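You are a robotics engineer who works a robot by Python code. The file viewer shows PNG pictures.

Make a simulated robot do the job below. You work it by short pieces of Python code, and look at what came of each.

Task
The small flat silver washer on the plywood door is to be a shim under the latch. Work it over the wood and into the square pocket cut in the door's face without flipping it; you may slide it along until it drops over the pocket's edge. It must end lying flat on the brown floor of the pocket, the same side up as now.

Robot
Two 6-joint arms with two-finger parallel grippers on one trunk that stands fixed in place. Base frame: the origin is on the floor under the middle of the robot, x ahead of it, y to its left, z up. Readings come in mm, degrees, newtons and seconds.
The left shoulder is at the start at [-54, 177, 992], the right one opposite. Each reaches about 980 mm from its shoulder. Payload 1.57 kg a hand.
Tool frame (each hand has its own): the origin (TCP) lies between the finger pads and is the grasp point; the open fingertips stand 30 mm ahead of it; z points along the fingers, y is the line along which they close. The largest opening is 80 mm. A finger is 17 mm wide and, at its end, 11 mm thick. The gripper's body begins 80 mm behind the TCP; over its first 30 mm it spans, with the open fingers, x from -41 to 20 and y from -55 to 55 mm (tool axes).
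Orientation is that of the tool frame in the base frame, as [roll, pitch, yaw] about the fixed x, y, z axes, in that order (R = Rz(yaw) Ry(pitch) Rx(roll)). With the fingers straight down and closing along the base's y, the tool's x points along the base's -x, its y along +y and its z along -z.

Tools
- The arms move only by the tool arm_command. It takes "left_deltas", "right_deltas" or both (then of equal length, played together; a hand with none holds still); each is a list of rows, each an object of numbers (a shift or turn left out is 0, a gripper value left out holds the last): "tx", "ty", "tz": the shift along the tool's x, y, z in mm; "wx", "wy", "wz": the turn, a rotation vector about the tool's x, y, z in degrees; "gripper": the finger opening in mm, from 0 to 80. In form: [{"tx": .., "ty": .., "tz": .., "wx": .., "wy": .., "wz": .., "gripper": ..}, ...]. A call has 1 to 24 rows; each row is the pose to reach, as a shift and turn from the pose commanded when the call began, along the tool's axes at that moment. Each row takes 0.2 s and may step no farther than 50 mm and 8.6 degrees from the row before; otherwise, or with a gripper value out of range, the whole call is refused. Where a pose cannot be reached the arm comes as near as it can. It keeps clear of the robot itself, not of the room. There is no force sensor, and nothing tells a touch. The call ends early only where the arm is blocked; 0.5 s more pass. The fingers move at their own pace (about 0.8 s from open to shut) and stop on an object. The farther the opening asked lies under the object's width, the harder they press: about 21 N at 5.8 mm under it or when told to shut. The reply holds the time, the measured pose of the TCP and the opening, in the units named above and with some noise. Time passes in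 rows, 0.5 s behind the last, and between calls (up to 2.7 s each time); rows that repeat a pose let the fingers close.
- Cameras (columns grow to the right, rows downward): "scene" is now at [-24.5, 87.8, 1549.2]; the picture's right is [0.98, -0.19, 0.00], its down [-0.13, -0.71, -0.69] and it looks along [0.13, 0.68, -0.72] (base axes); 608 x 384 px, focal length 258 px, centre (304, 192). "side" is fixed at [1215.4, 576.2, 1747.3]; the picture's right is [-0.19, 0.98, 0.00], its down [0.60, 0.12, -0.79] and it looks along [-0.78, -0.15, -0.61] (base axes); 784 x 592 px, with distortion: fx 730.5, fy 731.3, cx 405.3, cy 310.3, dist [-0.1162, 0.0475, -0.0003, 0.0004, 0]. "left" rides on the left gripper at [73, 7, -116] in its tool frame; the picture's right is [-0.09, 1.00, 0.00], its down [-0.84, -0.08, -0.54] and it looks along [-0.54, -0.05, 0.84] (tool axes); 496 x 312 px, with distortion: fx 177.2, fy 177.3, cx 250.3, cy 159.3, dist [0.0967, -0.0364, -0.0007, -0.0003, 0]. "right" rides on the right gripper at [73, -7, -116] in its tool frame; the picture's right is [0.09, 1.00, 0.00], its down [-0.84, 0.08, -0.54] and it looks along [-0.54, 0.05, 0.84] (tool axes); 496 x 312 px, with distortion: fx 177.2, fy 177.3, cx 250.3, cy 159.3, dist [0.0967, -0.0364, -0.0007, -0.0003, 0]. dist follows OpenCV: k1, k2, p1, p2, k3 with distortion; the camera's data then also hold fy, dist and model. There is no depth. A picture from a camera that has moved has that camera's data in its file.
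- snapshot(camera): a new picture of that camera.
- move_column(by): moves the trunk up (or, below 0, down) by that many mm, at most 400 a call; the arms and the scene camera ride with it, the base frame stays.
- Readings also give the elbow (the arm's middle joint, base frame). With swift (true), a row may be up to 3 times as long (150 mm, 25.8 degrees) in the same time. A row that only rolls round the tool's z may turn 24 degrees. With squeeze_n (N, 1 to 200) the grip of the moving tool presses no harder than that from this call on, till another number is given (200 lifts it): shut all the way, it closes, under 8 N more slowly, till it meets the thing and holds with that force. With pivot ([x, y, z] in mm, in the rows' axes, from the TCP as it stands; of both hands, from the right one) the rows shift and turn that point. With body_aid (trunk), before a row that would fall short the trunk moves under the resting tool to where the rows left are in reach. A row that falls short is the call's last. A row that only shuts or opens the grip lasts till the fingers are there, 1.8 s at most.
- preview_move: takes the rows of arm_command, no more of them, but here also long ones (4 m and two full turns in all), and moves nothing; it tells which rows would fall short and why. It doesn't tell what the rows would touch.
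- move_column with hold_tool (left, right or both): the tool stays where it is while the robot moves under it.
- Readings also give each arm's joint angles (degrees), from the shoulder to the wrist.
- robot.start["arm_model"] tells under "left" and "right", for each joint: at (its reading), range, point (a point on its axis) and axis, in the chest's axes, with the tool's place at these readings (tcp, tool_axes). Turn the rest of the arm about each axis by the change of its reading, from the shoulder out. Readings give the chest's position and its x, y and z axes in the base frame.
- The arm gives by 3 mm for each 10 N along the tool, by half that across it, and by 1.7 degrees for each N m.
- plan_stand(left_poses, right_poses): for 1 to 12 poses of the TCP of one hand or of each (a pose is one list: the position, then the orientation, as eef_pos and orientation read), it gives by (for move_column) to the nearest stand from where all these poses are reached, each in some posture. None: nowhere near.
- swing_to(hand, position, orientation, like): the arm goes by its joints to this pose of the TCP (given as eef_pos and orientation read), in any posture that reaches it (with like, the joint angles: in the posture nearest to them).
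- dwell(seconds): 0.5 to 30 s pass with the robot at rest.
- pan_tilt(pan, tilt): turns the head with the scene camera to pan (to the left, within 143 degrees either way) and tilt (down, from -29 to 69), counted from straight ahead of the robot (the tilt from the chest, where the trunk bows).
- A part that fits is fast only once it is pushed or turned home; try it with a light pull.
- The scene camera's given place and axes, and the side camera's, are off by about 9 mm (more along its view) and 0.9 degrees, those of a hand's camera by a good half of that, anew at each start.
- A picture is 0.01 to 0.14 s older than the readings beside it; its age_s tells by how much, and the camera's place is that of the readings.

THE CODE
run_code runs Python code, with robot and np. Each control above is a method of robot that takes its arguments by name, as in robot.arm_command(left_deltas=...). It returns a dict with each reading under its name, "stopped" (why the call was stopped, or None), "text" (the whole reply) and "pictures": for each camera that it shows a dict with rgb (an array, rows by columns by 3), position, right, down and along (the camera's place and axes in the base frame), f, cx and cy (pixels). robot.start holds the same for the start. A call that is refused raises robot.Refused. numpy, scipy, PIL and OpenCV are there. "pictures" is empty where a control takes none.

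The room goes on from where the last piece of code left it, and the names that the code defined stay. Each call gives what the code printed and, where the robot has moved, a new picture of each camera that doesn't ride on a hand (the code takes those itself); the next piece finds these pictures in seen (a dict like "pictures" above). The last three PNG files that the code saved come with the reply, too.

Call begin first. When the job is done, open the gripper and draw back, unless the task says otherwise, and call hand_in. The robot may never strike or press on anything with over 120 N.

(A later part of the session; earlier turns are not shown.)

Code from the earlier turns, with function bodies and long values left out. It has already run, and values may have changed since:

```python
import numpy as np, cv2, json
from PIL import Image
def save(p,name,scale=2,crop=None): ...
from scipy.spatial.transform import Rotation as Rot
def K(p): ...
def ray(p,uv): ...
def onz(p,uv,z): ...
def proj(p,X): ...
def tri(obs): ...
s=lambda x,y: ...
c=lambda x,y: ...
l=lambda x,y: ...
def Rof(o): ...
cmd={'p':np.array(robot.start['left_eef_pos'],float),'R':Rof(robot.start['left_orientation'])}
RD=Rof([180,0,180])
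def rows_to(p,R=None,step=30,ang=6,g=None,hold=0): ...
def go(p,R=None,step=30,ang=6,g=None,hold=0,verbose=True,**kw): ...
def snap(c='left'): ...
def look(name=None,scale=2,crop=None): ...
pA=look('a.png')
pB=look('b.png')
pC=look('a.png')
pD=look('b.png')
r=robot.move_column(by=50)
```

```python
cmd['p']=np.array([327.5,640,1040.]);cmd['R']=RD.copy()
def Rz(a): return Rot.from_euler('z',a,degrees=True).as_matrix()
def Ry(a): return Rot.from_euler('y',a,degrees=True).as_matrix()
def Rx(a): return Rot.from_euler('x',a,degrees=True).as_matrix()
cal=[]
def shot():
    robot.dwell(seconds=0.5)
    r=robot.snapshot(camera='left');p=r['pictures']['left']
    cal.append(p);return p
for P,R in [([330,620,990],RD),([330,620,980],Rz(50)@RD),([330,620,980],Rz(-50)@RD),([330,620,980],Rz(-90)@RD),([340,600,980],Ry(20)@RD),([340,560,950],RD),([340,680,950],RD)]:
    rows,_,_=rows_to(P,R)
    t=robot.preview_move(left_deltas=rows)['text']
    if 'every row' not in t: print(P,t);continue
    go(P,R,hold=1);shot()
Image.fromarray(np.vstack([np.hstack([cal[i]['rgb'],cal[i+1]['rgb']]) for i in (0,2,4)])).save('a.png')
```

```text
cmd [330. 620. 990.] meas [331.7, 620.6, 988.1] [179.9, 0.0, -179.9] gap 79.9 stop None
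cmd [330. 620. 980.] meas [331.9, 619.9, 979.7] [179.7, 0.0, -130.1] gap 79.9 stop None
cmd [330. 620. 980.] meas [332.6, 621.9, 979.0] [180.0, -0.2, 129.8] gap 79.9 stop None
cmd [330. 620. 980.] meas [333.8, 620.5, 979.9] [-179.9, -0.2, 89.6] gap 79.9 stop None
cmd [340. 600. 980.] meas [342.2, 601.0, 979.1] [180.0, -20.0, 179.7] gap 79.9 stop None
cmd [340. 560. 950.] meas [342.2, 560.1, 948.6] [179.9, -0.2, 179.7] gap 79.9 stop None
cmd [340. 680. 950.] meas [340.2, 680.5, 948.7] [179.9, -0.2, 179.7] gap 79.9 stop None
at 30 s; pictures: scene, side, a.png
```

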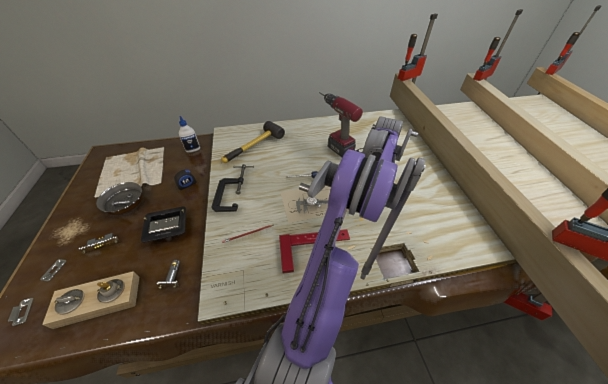

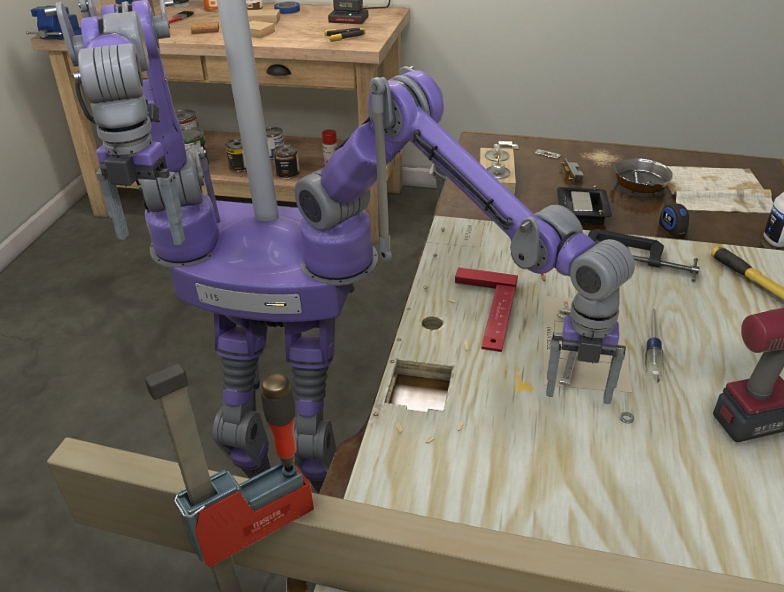

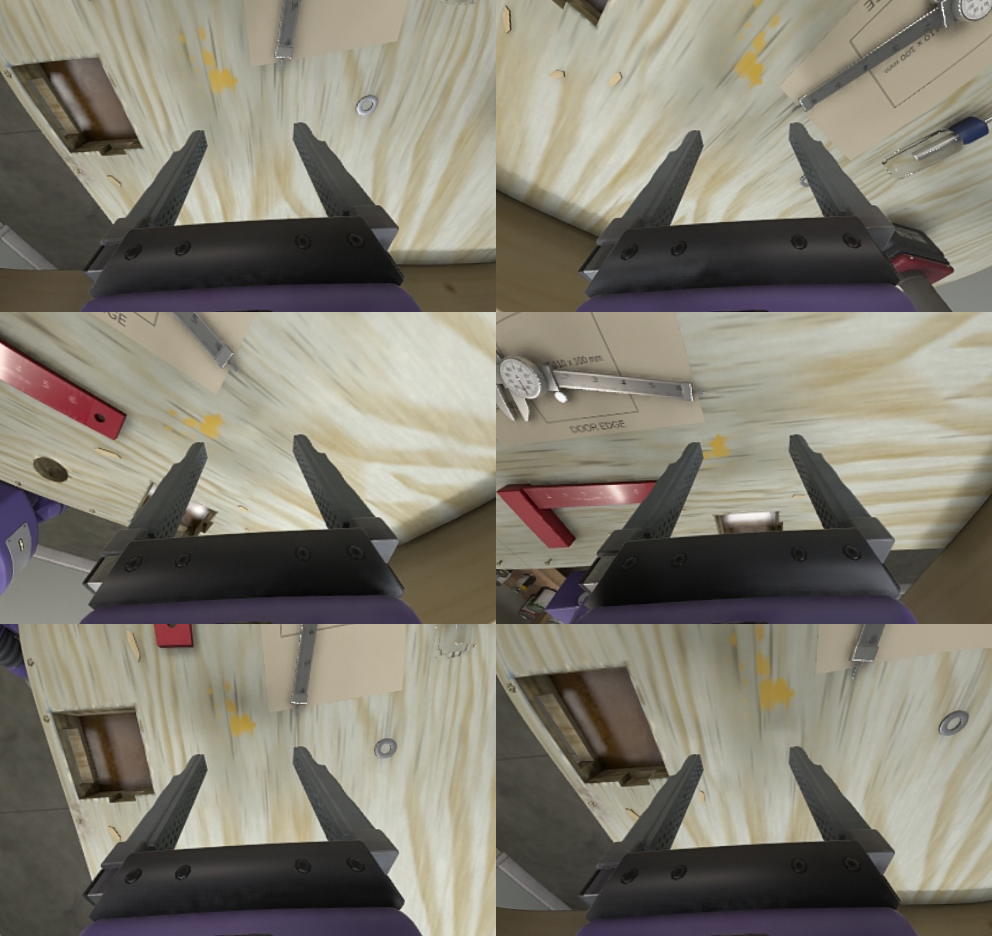

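```python
from scipy.optimize import least_squares
def corr(p,x):
    Rc=np.stack([p['right'],p['down'],p['along']],1)
    U,_,Vt=np.linalg.svd(Rc);Rc=U@Vt
    q=dict(p);q['position']=np.array(p['position'])+Rc@x[:3]
    R2=Rc@Rot.from_rotvec(x[3:6],degrees=True).as_matrix()
    q['right'],q['down'],q['along']=R2.T
    return q
handmask=np.ones((312,496),np.uint8)
for poly in ([(190,126),(210,126),(212,150),(182,225),(318,215),(288,140),(290,118),(310,118),(332,140),(362,200),(402,210),(415,312),(75,312),(80,255),(112,210),(168,148)],):
    cv2.fillPoly(handmask,[np.array(poly)],0)
handmask[215:]=0
def ortho(p,z,x0=150,x1=500,y0=340,y1=860,res=0.75):
    xs=np.arange(x0,x1,res);ys=np.arange(y0,y1,res)
    X,Y=np.meshgrid(xs,ys,indexing='ij')
    P=np.stack([X.ravel(),Y.ravel(),np.full(X.size,z)],1)-p['position']
    zc=P@p['along'];a=(P@p['right'])/zc;b=(P@p['down'])/zc
    d=p.get('dist',np.zeros(5));r2=a*a+b*b
    k=1+d[0]*r2+d[1]*r2*r2
    u=(a*k+2*d[2]*a*b+d[3]*(r2+2*a*a))*p['f']+p['cx'];v=(b*k+d[2]*(r2+2*b*b)+2*d[3]*a*b)*p.get('fy',p['f'])+p['cy']
    bad=(zc<=0)|(r2>2.2);u[bad]=-10;v[bad]=-10
    u=u.reshape(X.shape).astype(np.float32);v=v.reshape(X.shape).astype(np.float32)
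    im=cv2.remap(p['rgb'],u,v,cv2.INTER_CUBIC)
    m=cv2.remap(handmask,u,v,cv2.INTER_NEAREST) if p['rgb'].shape[0]==312 else None
    return im,m
allv=cal+[pA,pB,pC,pD]
def matches(x,z,srch=20):
    Q=[corr(p,x) for p in allv];O=[ortho(q,z) for q in Q]
    G=[]
    for im,m in O:
        g=im[...,2].astype(np.float32);g=cv2.GaussianBlur(g,(0,0),1)-cv2.GaussianBlur(g,(0,0),10);G.append(g)
    M=[];h=24
    for i in range(len(Q)):
        for j in range(i+1,len(Q)):
            for a in range(h+srch,G[i].shape[0]-h-srch,24):
                for b in range(h+srch,G[i].shape[1]-h-srch,24):
                    X=150+a*.75;Y=340+b*.75
                    if Y<490 and X<395 or Y<385: continue
                    if X<310 and 625<Y<700 or X<260: continue
                    if not O[i][1][a-h:a+h,b-h:b+h].all() or not O[j][1][a-h-8:a+h+8,b-h-8:b+h+8].all(): continue
                    res=cv2.matchTemplate(G[j][a-h-srch:a+h+srch,b-h-srch:b+h+srch],G[i][a-h:a+h,b-h:b+h],cv2.TM_CCOEFF_NORMED)
                    _,mx,_,(u,v)=cv2.minMaxLoc(res)
                    if mx<0.8 or min(u,v)==0 or max(u,v)==2*srch: continue
                    cu=res[v,u-1]-2*mx+res[v,u+1];cv=res[v-1,u]-2*mx+res[v+1,u]
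                    if min(-cu,-cv)<0.008: continue
                    du=.5*(res[v,u-1]-res[v,u+1])/cu;dv=.5*(res[v-1,u]-res[v+1,u])/cv
                    M.append((i,j,proj(Q[i],[X,Y,z])[0],proj(Q[j],[X+(v+dv-srch)*.75,Y+(u+du-srch)*.75,z])[0]))
    return M
def nrm(p,uv):
    n=cv2.undistortPointsIter(np.array(uv,float)[:,None],K(p),np.array(p['dist'],float),None,None,(3,100,1e-9))[:,0]
    return np.c_[n,np.ones(len(n))]
def fit(M,x0):
    I=np.array([m[0] for m in M]);J=np.array([m[1] for m in M])
    A=nrm(pA,[m[2] for m in M]);B=nrm(pA,[m[3] for m in M])
    def f(x):
        Q=[corr(p,x) for p in allv]
        Rs=np.array([np.stack([q['right'],q['down'],q['along']],1) for q in Q]);Os=np.array([q['position'] for q in Q])
        e=x[7:].reshape(-1,6)
        Os=Os+e[:,:3];Rs=Rot.from_rotvec(e[:,3:],degrees=True).as_matrix()@Rs
        def g(I,A):
            v=np.einsum('nij,nj->ni',Rs[I],A);return Os[I]+v*((x[6]-Os[I][:,2])/v[:,2])[:,None]
        return np.r_[(g(I,A)-g(J,B))[:,:2].ravel()/0.7,x[:3]/4,x[3:6]/0.5,(e[:,:3]/0.4).ravel(),(e[:,3:]/0.1).ravel()]
    s_=least_squares(f,x0,loss='soft_l1');return s_
x=np.zeros(7+6*len(allv));x[6]=882
for it in range(2):
    M=matches(x,x[6],20 if it==0 else 8);s_=fit(M,x);x=s_.x
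    print(len(M),x[:7].round(2),np.median(np.abs(s_.fun[:2*len(M)]))*.7)
print(np.sqrt(np.diag(np.linalg.inv(s_.jac.T@s_.jac)))[:7].round(2))
print(np.bincount([m[0] for m in M]+[m[1] for m in M]))
XC=x[:6].copy()
print('tips',proj(corr(pD,XC),[[332.8,751.2-40,947.1],[332.8,751.2+40,947.1]]),'seen (205.3,137.4) (293.2,130.4)')
print('washer',tri([(corr(p,XC),uv) for p,uv in [(pB,l(879,225)),(pC,l(698,217)),(pD,l(522,234))]]))
```

```text
883 [ 4.400e-01  5.420e+00 -6.570e+00 -2.400e-01  5.600e-01 -6.600e-01
  8.884e+02] 0.08067800334816866
871 [ 5.5000e-01  5.5000e+00 -6.5900e+00 -2.2000e-01  5.5000e-01 -6.8000e-01
  8.8831e+02] 0.08434163926753513
[0.42 1.08 1.68 0.06 0.09 0.13 1.91]
[175 143  93  60 176 128 178 160 196 199 234]
tips [[207.71745727 138.39091689]
 [290.87538429 132.4506695 ]] seen (205.3,137.4) (293.2,130.4)
washer (array([336.1, 765.4, 890.2]), [0.3, 0.7, 0.4])
at 30 s; pictures: none, as the robot has not moved
```

```python
im,_=ortho(corr(cal[6],XC),890.3,306,366,735,795,0.1)
im2,_=ortho(corr(cal[5],XC),890.3,306,366,735,795,0.1)
Image.fromarray(np.hstack([im,im2])).save('a.png')
for nm,obs in {'pk +y -x':[(pA,l(568,131)),(pB,l(400,146)),(pC,l(162,120))],'pk +y +x':[(pA,l(564,291)),(pB,l(434,305)),(pC,l(257,300)),(pD,l(82,315))],'pk -y +x':[(pA,l(439,299)),(pB,l(305,313)),(pC,l(112,308))],'pk -y -x':[(pA,l(407,146)),(pB,l(231,158))],'floor':[(pA,l(445,274)),(pB,l(321,290)),(pC,l(146,285))]}.items():
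    print(nm,tri([(corr(p,XC),uv) for p,uv in obs]))
go([340,700,950],RD,g=0,hold=3)
p0=snap();
go([340,700,950],RD,g=40,hold=3)
p40=snap()
save(np.hstack([p0['rgb'][100:200,200:300],p40['rgb'][100:200,200:300]]),'b.png',7)
save(snap('side'),'s.png',8,(540,320,660,440))
```

```text
pk +y -x (array([264. , 467.5, 885.3]), [0.2, 0.9, 0.7])
pk +y +x (array([373.3, 467.7, 888.2]), [0.2, 0.9, 1.3, 0.7])
pk -y +x (array([373.3, 368.1, 887.2]), [0.2, 0.8, 0.7])
pk -y -x (array([264. , 368.5, 888.6]), [0.4, 0.4])
floor (array([368.5, 370. , 857.9]), [2.5, 0.6, 2.7])
cmd [340. 700. 950.] meas [341.5, 701.6, 949.7] [-180.0, -0.3, 179.7] gap 0.2 stop None
cmd [340. 700. 950.] meas [341.5, 701.6, 949.7] [-180.0, -0.3, 179.7] gap 40.0 stop None
at 32 s; pictures: scene, side, a.png, b.png, s.png
```

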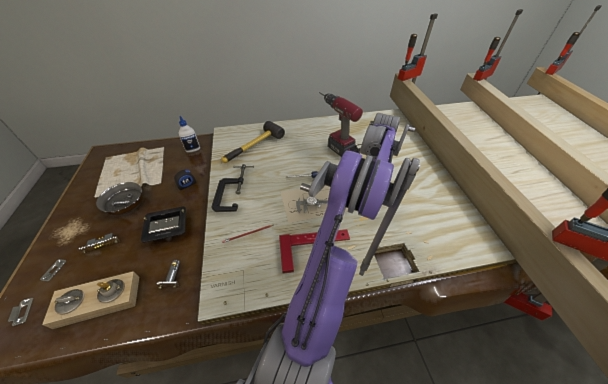

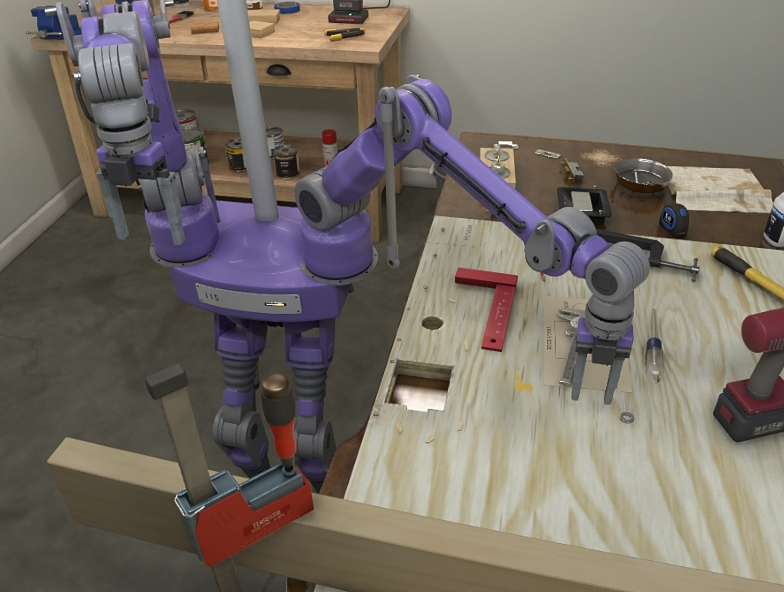

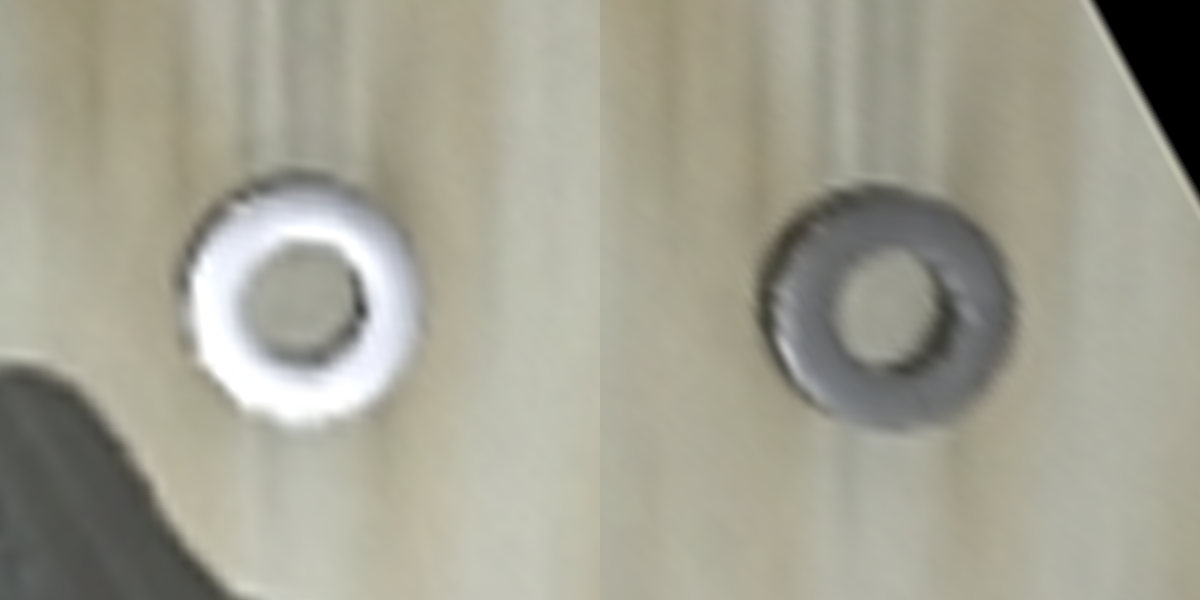

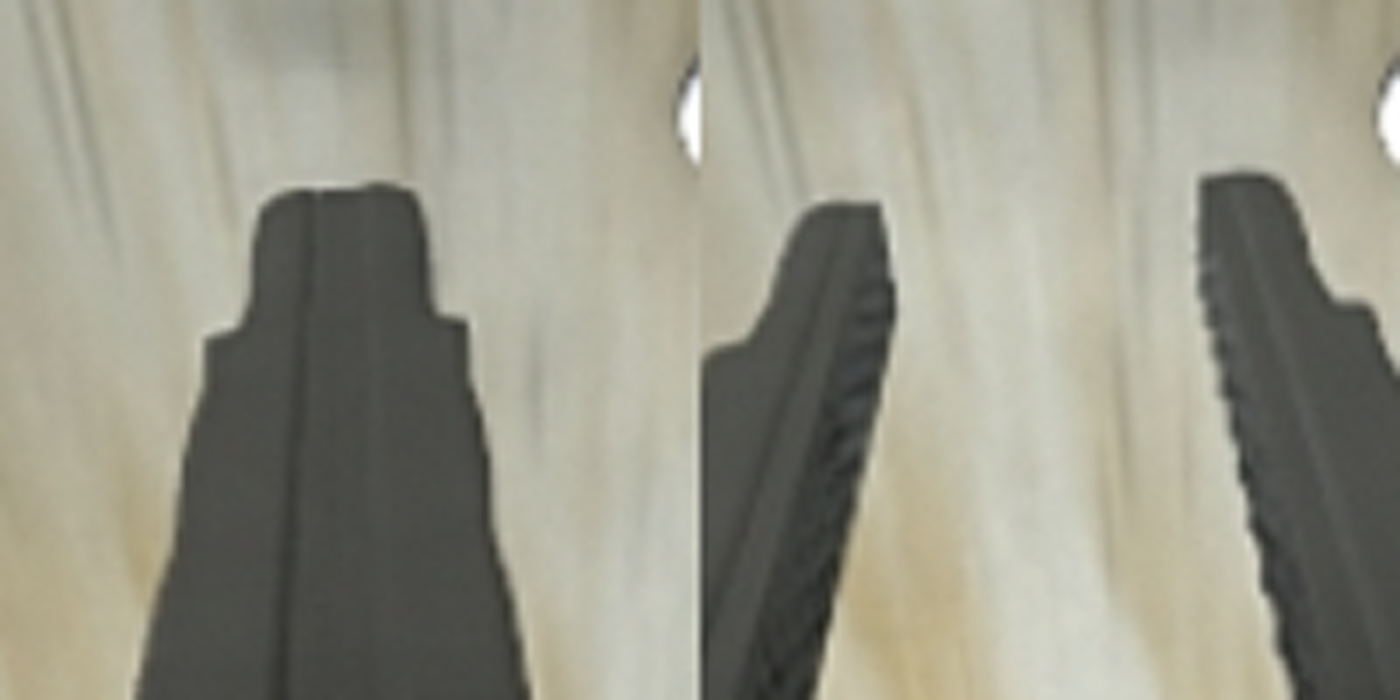

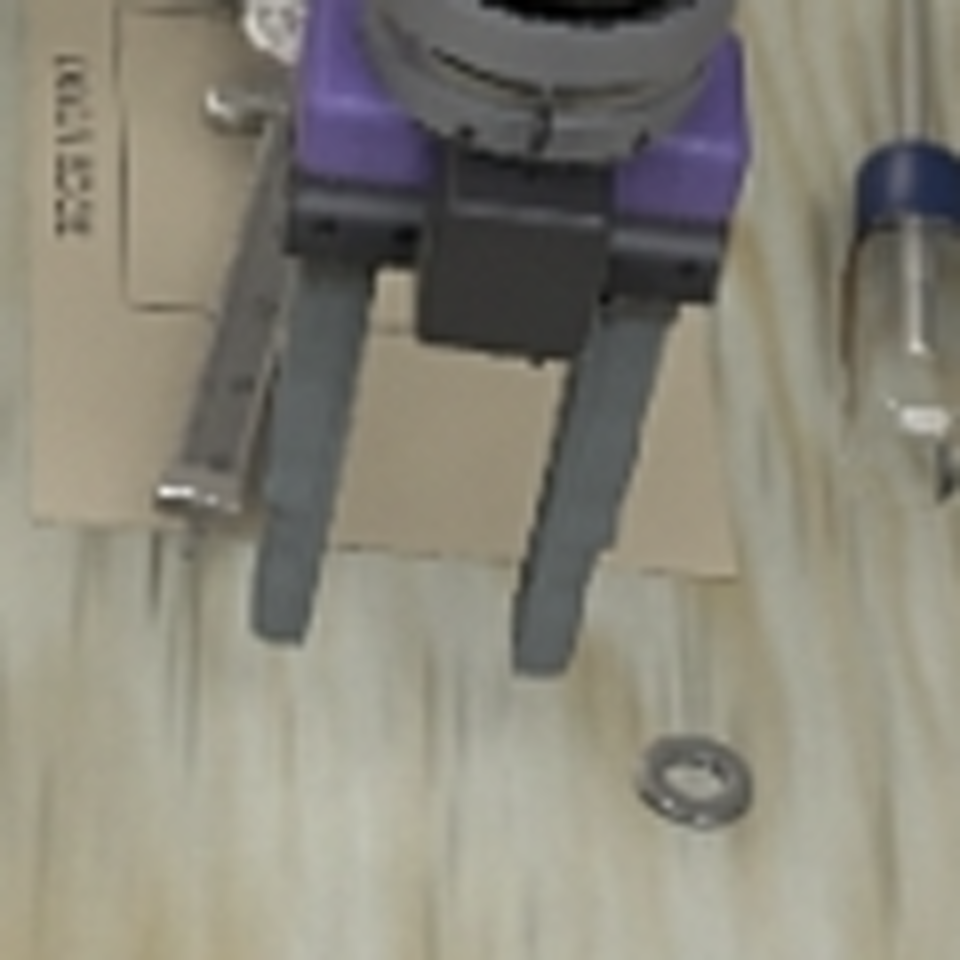

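```python
go([335.5,764.5,950],RD,step=20,g=40,hold=2)
r=go([335.5,764.5,929],RD,step=7,hold=2)
def toolpose(r): return np.array(r['left_eef_pos']),Rof(r['left_orientation'])
def closeup(name='a.png'):
    r=robot.snapshot(camera='left');p=r['pictures']['left']
    save(p,name,9,(195,95,305,175));return p
p=closeup()
print(r['left_elbow'])
save(snap('side'),'s.png',8,(570,350,690,450))
```

```text
cmd [335.5 764.5 950. ] meas [336.8, 765.1, 947.9] [-180.0, -0.3, 179.7] gap 40.0 stop None
cmd [335.5 764.5 929. ] meas [336.3, 766.0, 927.1] [-180.0, -0.3, 179.7] gap 40.0 stop None
[135.6, 414.1, 1235.7]
at 35 s; pictures: scene, side, a.png, s.png
```

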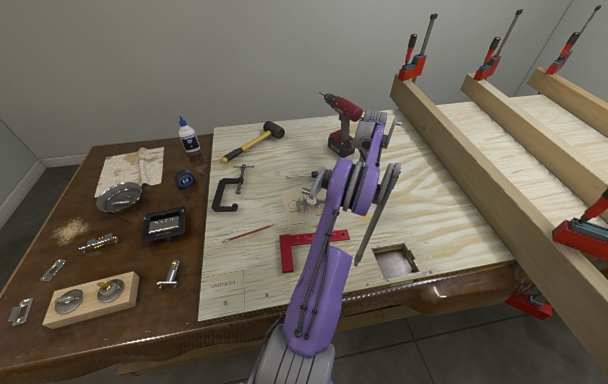

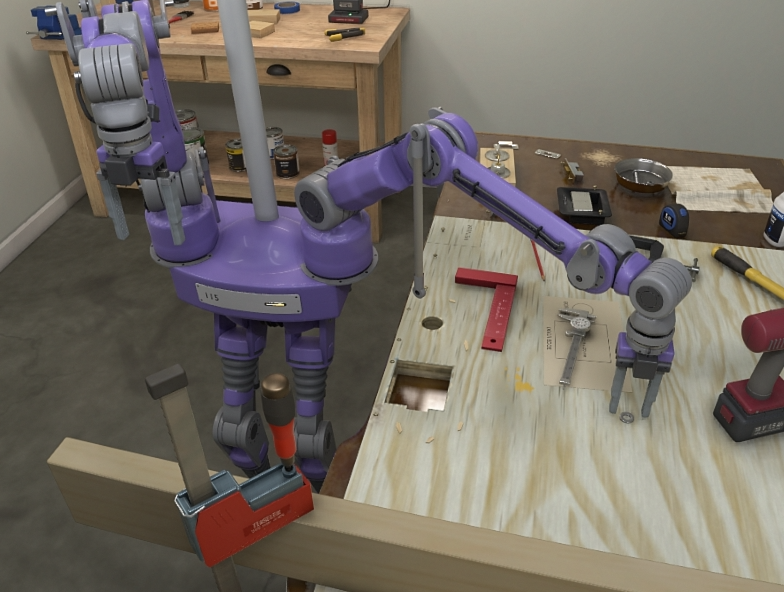

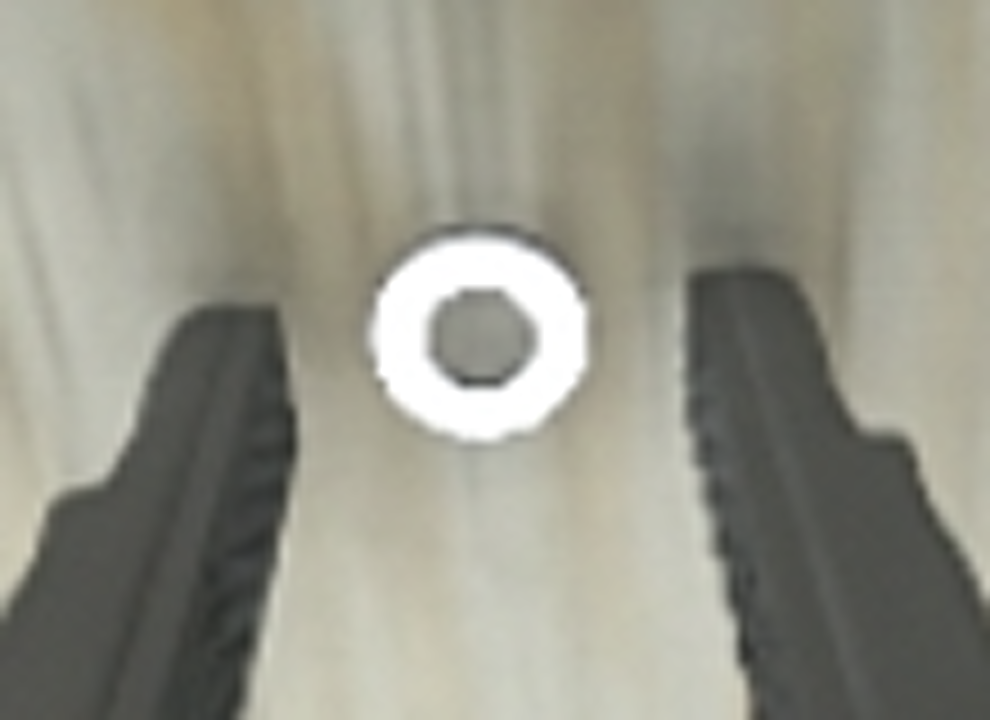

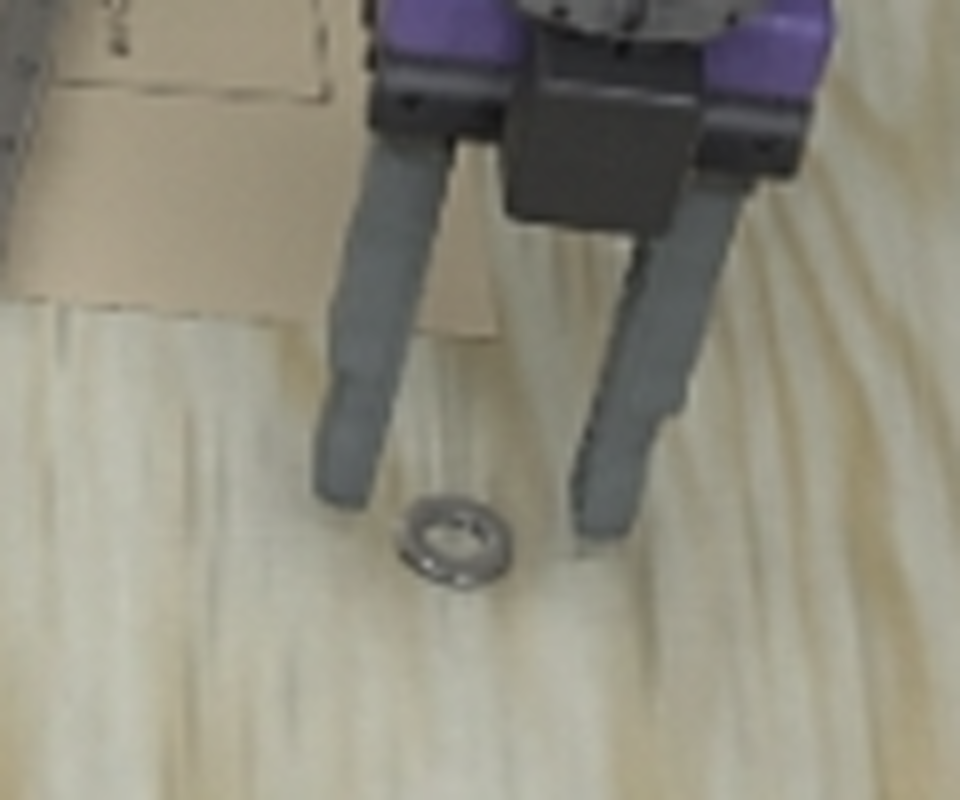

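```python
def descend(zmin,step=1.0,thr=1.0):
    base=None;log=[]
    while cmd['p'][2]-step>=zmin-1e-6:
        r=go(cmd['p']-[0,0,step],hold=0,verbose=False)
        m=r['left_eef_pos'];e=m[2]-cmd['p'][2]
        log.append(e)
        print(round(cmd['p'][2],1),m,r['left_orientation'],round(e,2),r['left_finger_gap'])
        if len(log)>2 and e-min(log)>thr: break
    return r
r=descend(918,1.0,1.2)
p=closeup()
save(snap('side'),'s.png',8,(570,350,690,450))
```

```text
928.0 [337.2, 765.9, 926.2] [-180.0, -0.3, 179.7] -1.8 40.0
927.0 [337.3, 765.9, 926.2] [-180.0, -0.3, 179.7] -0.8 40.0
926.0 [337.6, 766.4, 925.6] [-180.0, -0.3, 179.7] -0.4 40.0
at 36 s; pictures: scene, side, a.png, s.png
```

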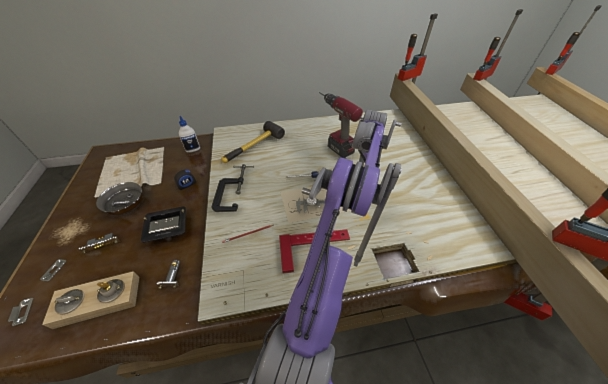

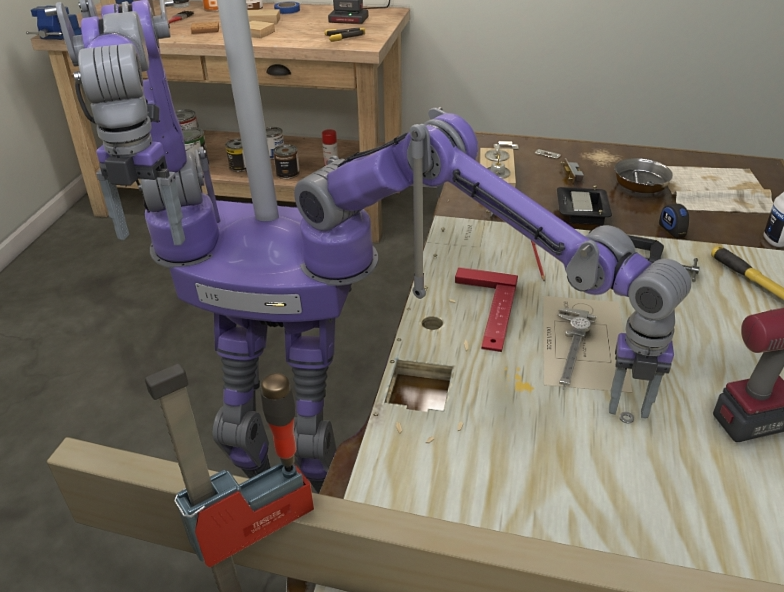

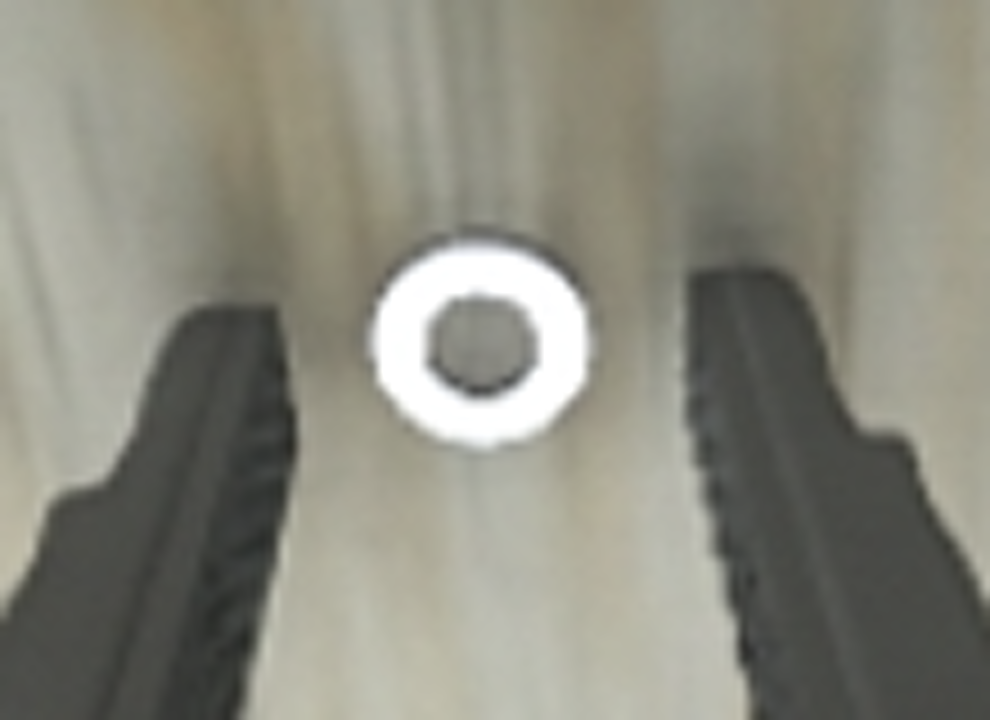

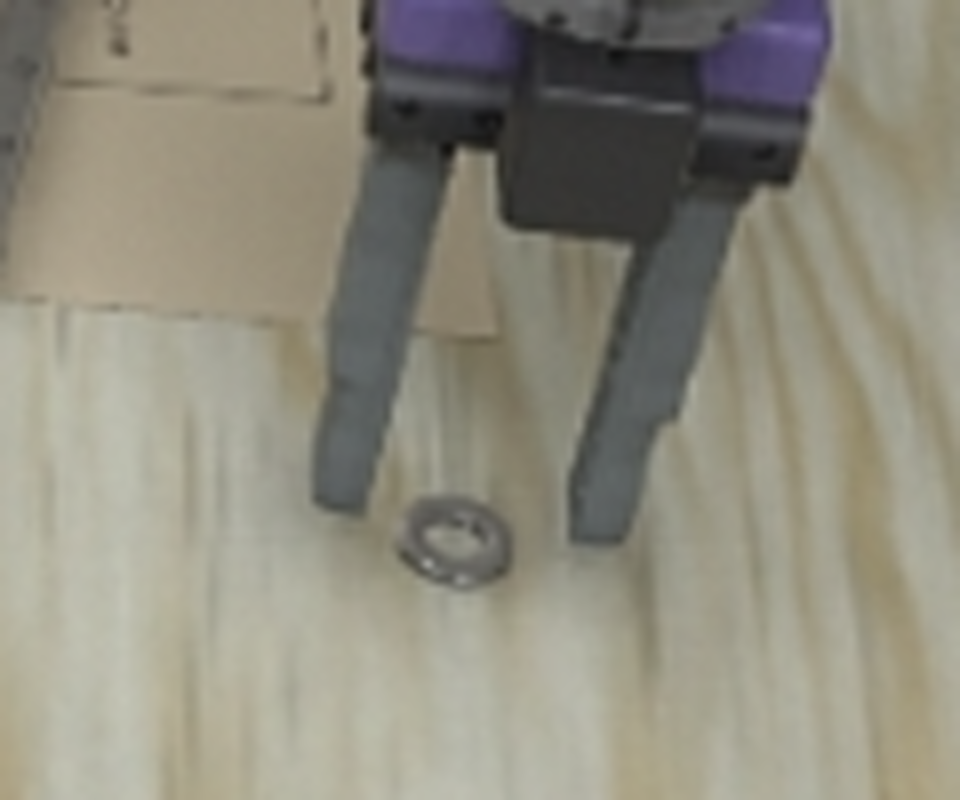

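```python
def descend(zmin,step=1.0,thr=1.8):
    while cmd['p'][2]-step>=zmin-1e-6:
        r=go(cmd['p']-[0,0,step],hold=1,verbose=False)
        m=r['left_eef_pos'];e=m[2]-cmd['p'][2]
        print(round(cmd['p'][2],1),m,r['left_orientation'],round(e,2),r['left_finger_gap'])
        if e>thr or r['stopped']: break
    return r
r=descend(915)
p=closeup()
save(snap('side'),'s.png',8,(570,350,690,450))
```

```text
925.0 [336.7, 764.4, 924.3] [-180.0, -0.3, 179.7] -0.7 40.0
924.0 [337.2, 764.4, 923.6] [-180.0, -0.3, 179.7] -0.4 40.0
923.0 [337.2, 764.5, 923.7] [-180.0, -0.3, 179.7] 0.7 40.0
922.0 [338.3, 764.7, 921.9] [-180.0, -0.3, 179.7] -0.1 40.0
921.0 [338.0, 764.3, 920.8] [-180.0, -0.3, 179.7] -0.2 40.0
920.0 [337.5, 764.5, 918.8] [-180.0, -0.3, 179.7] -1.2 40.0
919.0 [337.1, 765.1, 917.8] [-180.0, -0.3, 179.7] -1.2 40.0
918.0 [337.4, 764.8, 917.3] [-180.0, -0.3, 179.7] -0.7 40.0
917.0 [337.3, 765.6, 916.3] [-180.0, -0.3, 179.7] -0.7 40.0
916.0 [337.2, 765.6, 915.6] [-180.0, -0.3, 179.7] -0.4 40.0
915.0 [337.2, 765.6, 915.1] [-180.0, -0.3, 179.7] 0.1 40.0
at 42 s; pictures: scene, side, a.png, s.png
```

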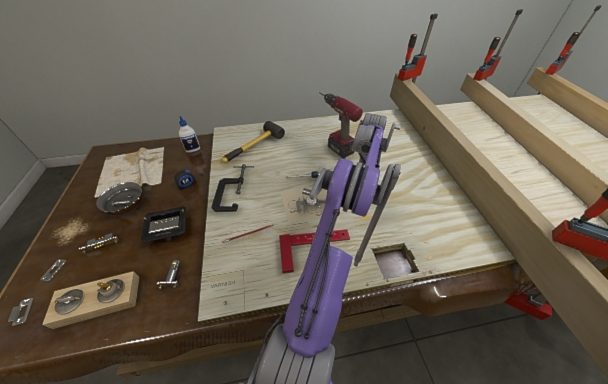

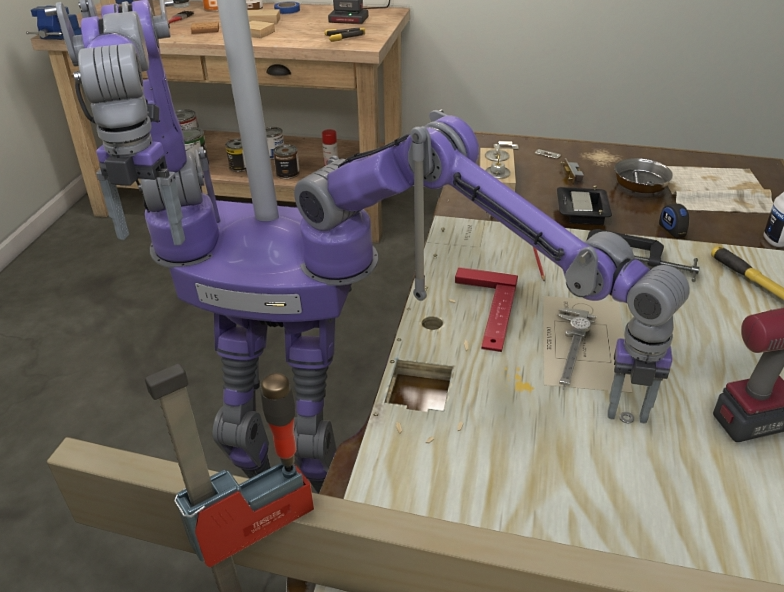

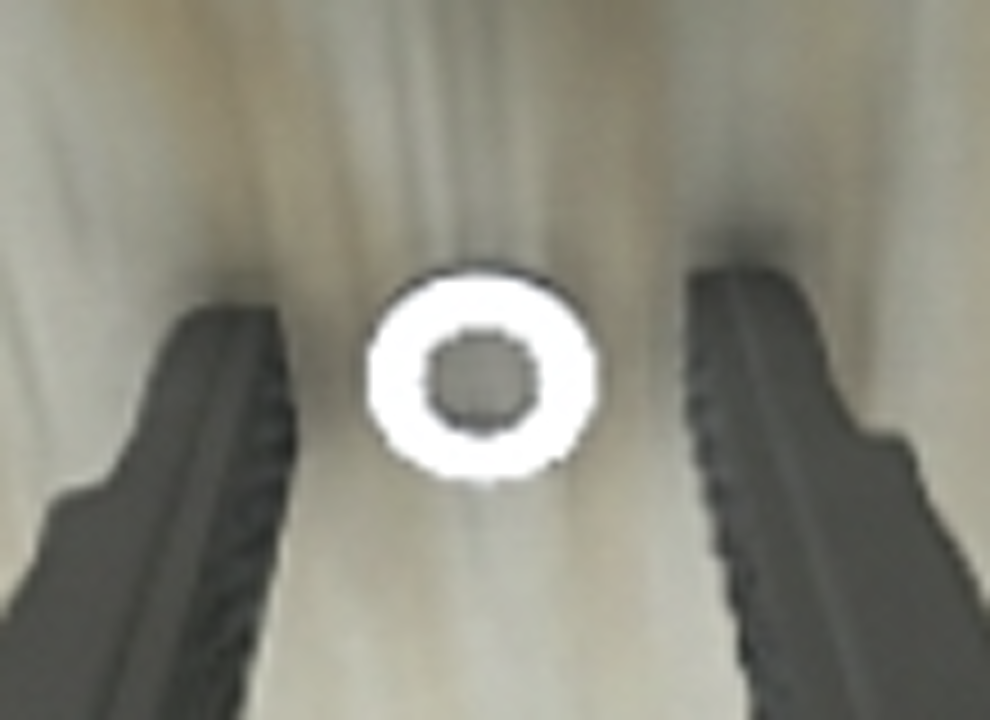

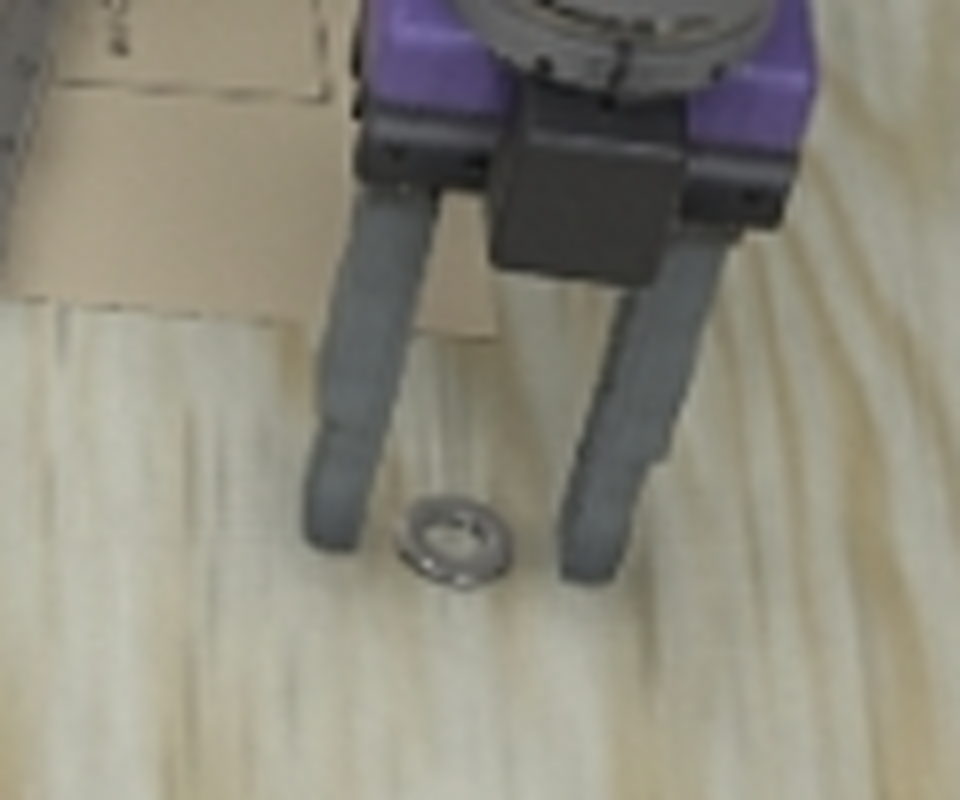

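```python
go(cmd['p']+[1.5,0,0],hold=1)
r=descend(908)
p=closeup()
save(snap('side'),'s.png',8,(570,350,690,450))
```

```text
cmd [337.  764.5 915. ] meas [338.4, 764.8, 914.8] [-180.0, -0.3, 179.7] gap 40.0 stop None
914.0 [338.5, 764.6, 914.8] [-180.0, -0.2, 179.7] 0.8 39.8
913.0 [338.4, 764.6, 914.8] [-180.0, -0.2, 179.7] 1.8 39.8
912.0 [338.4, 764.6, 914.8] [-180.0, -0.1, 179.7] 2.8 39.8
at 44 s; pictures: scene, side, a.png, s.png
```

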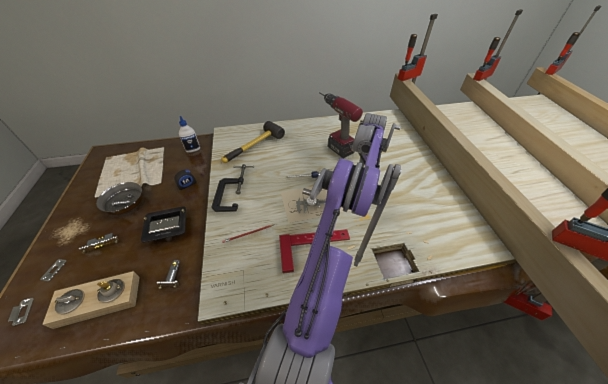

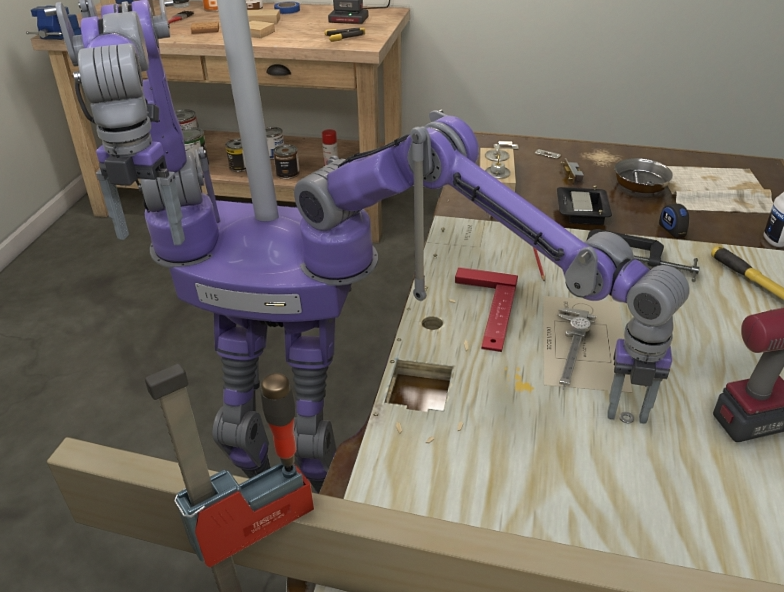

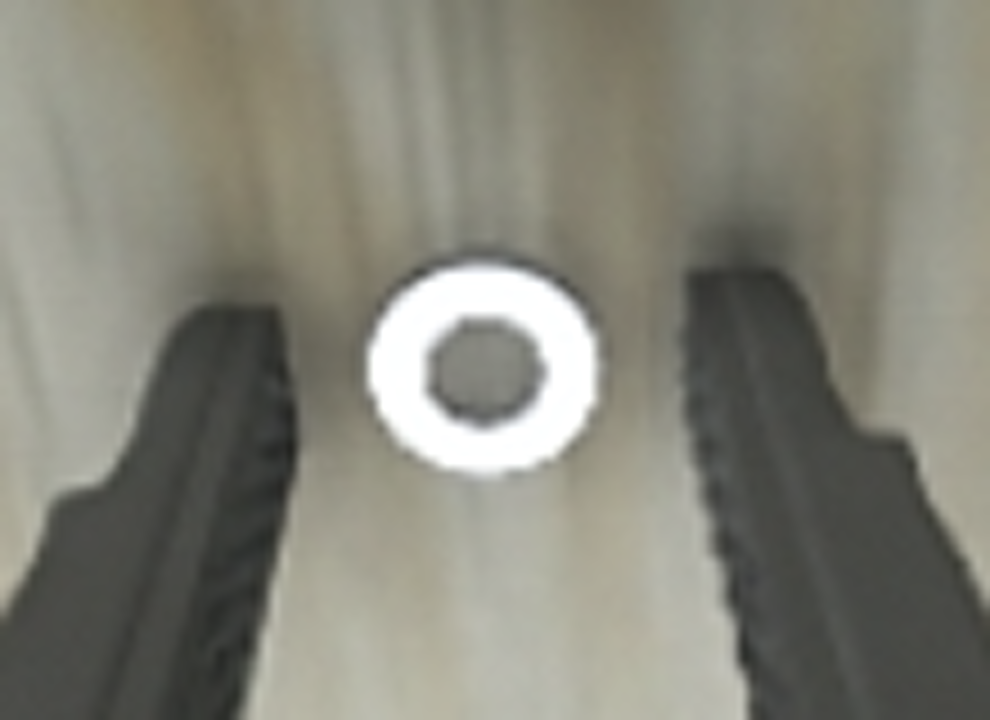

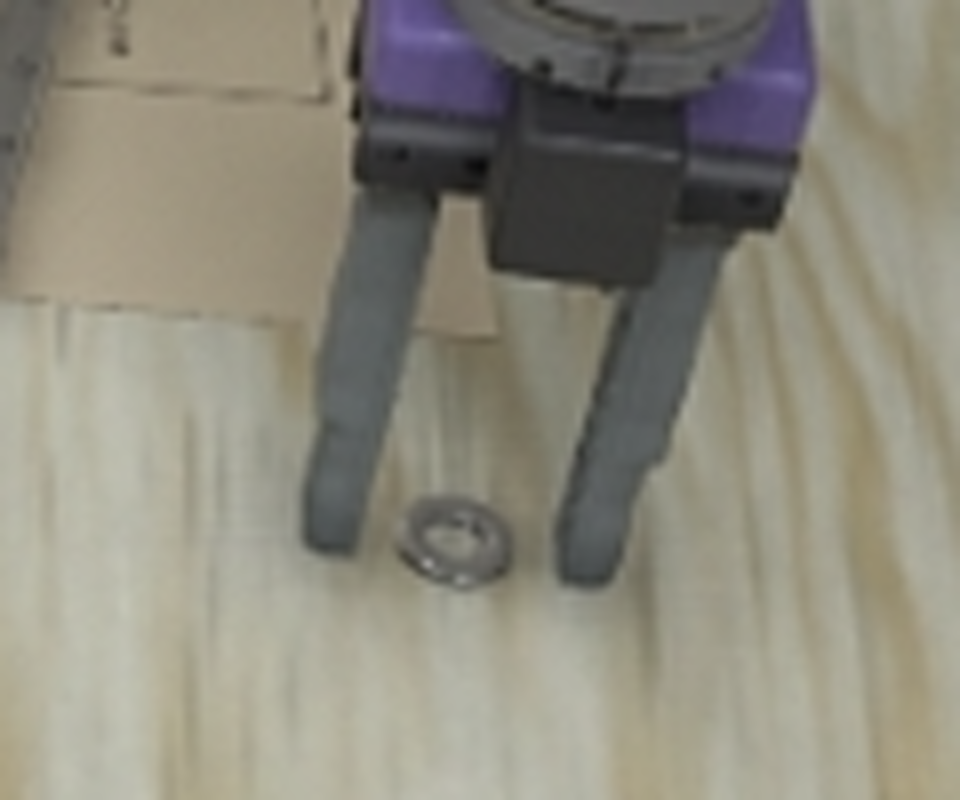

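```python
go([337,764.5,914.2],hold=1)
go(cmd['p'],g=30,hold=2)
r=go(cmd['p'],g=0,hold=6,squeeze_n=7)
r=robot.dwell(seconds=0.5);print(r['left_eef_pos'],r['left_finger_gap'])
p=closeup()
save(snap('side'),'s.png',8,(570,350,690,450))
```

```text
cmd [337.  764.5 914.2] meas [338.4, 764.6, 914.8] [-180.0, -0.1, 179.7] gap 39.8 stop None
cmd [337.  764.5 914.2] meas [338.4, 764.3, 915.5] [-180.0, -0.1, 179.7] gap 29.9 stop None
cmd [337.  764.5 914.2] meas [338.8, 764.3, 915.5] [179.9, 0.0, 179.7] gap 23.5 stop None
[338.8, 764.3, 915.5] 23.5
at 48 s; pictures: scene, side, a.png, s.png
```

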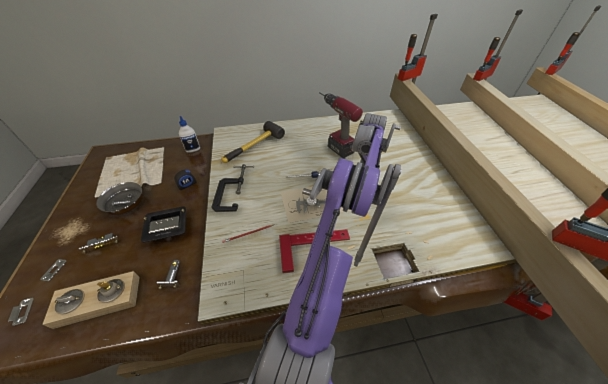

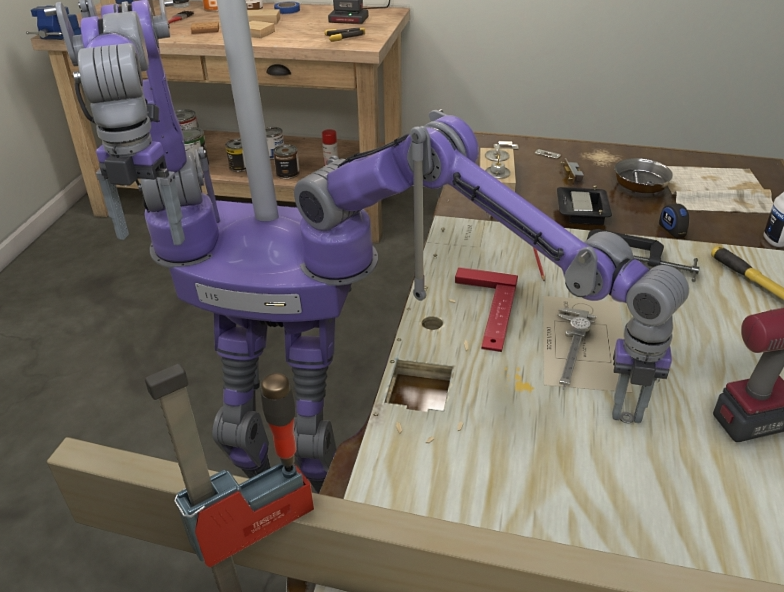

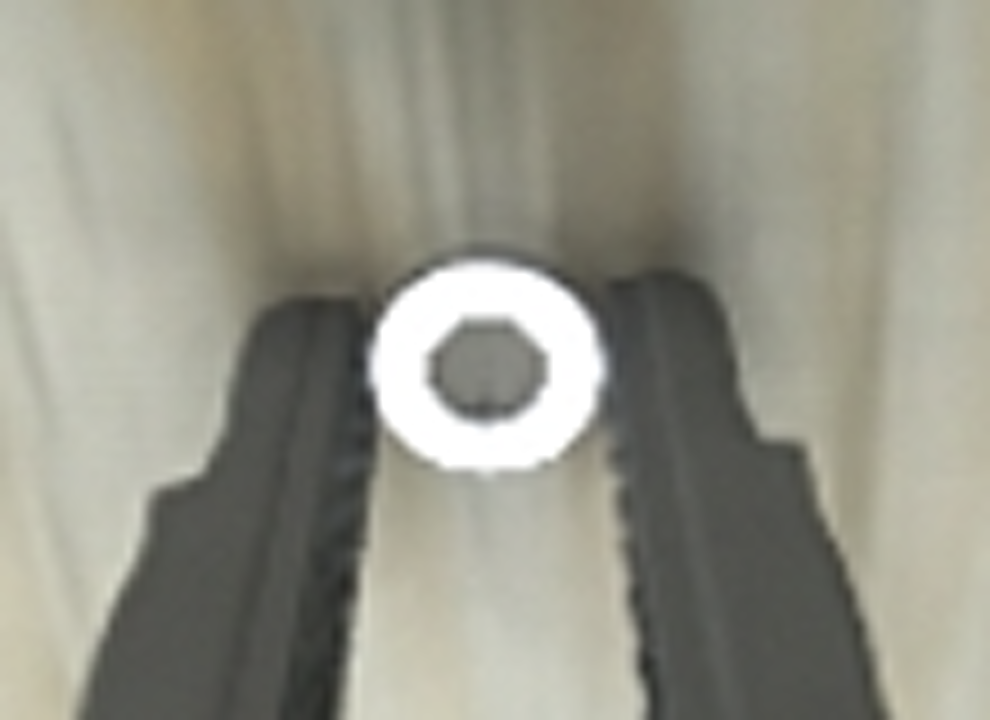

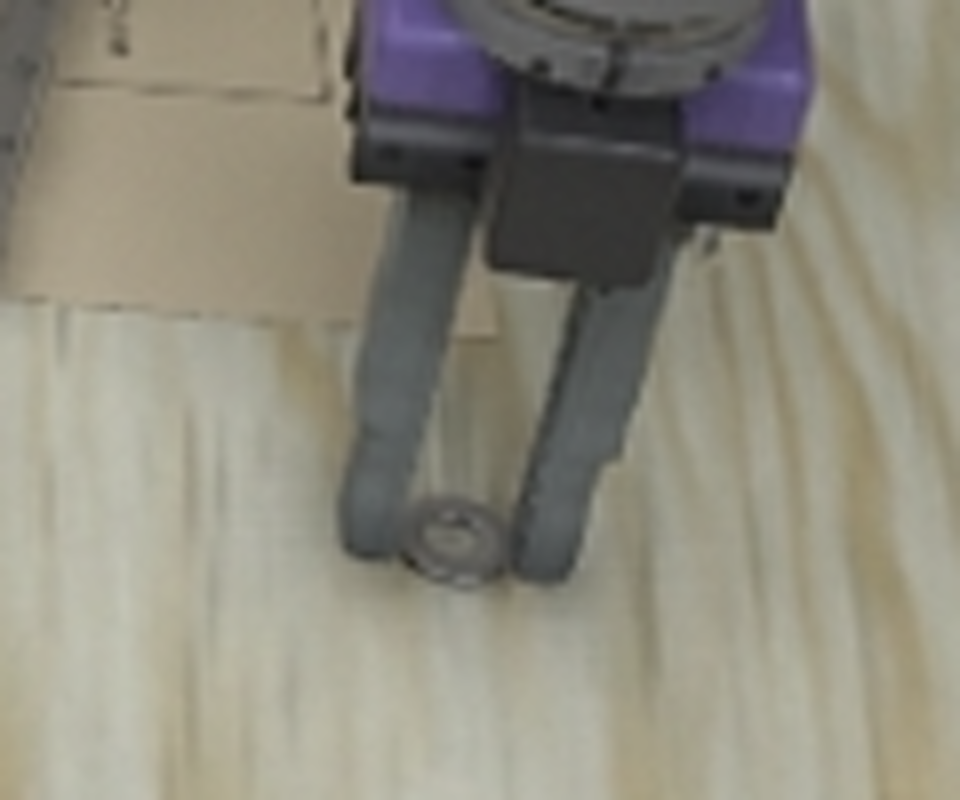

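```python
strip=[]
def chk():
    p=snap();strip.append(cv2.resize(p['rgb'][105:165,215:285],None,fx=5,fy=5,interpolation=cv2.INTER_CUBIC));return p
chk()
go([337,764.5,915.8],hold=0)
go([337,745,915.8],step=4);chk()
go([336,705,915.8],step=5);chk()
Image.fromarray(np.hstack(strip)).save('a.png')
save(snap('side'),'s.png',8,(540,350,660,450))
```

```text
cmd [337.  764.5 915.8] meas [339.6, 766.2, 915.7] [179.9, 0.0, 179.7] gap 23.5 stop None
cmd [337.  745.  915.8] meas [340.3, 746.3, 915.4] [179.9, 0.0, 179.7] gap 23.5 stop None
cmd [336.  705.  915.8] meas [338.2, 706.6, 914.1] [179.9, 0.0, 179.7] gap 23.5 stop None
at 52 s; pictures: scene, side, a.png, s.png
```

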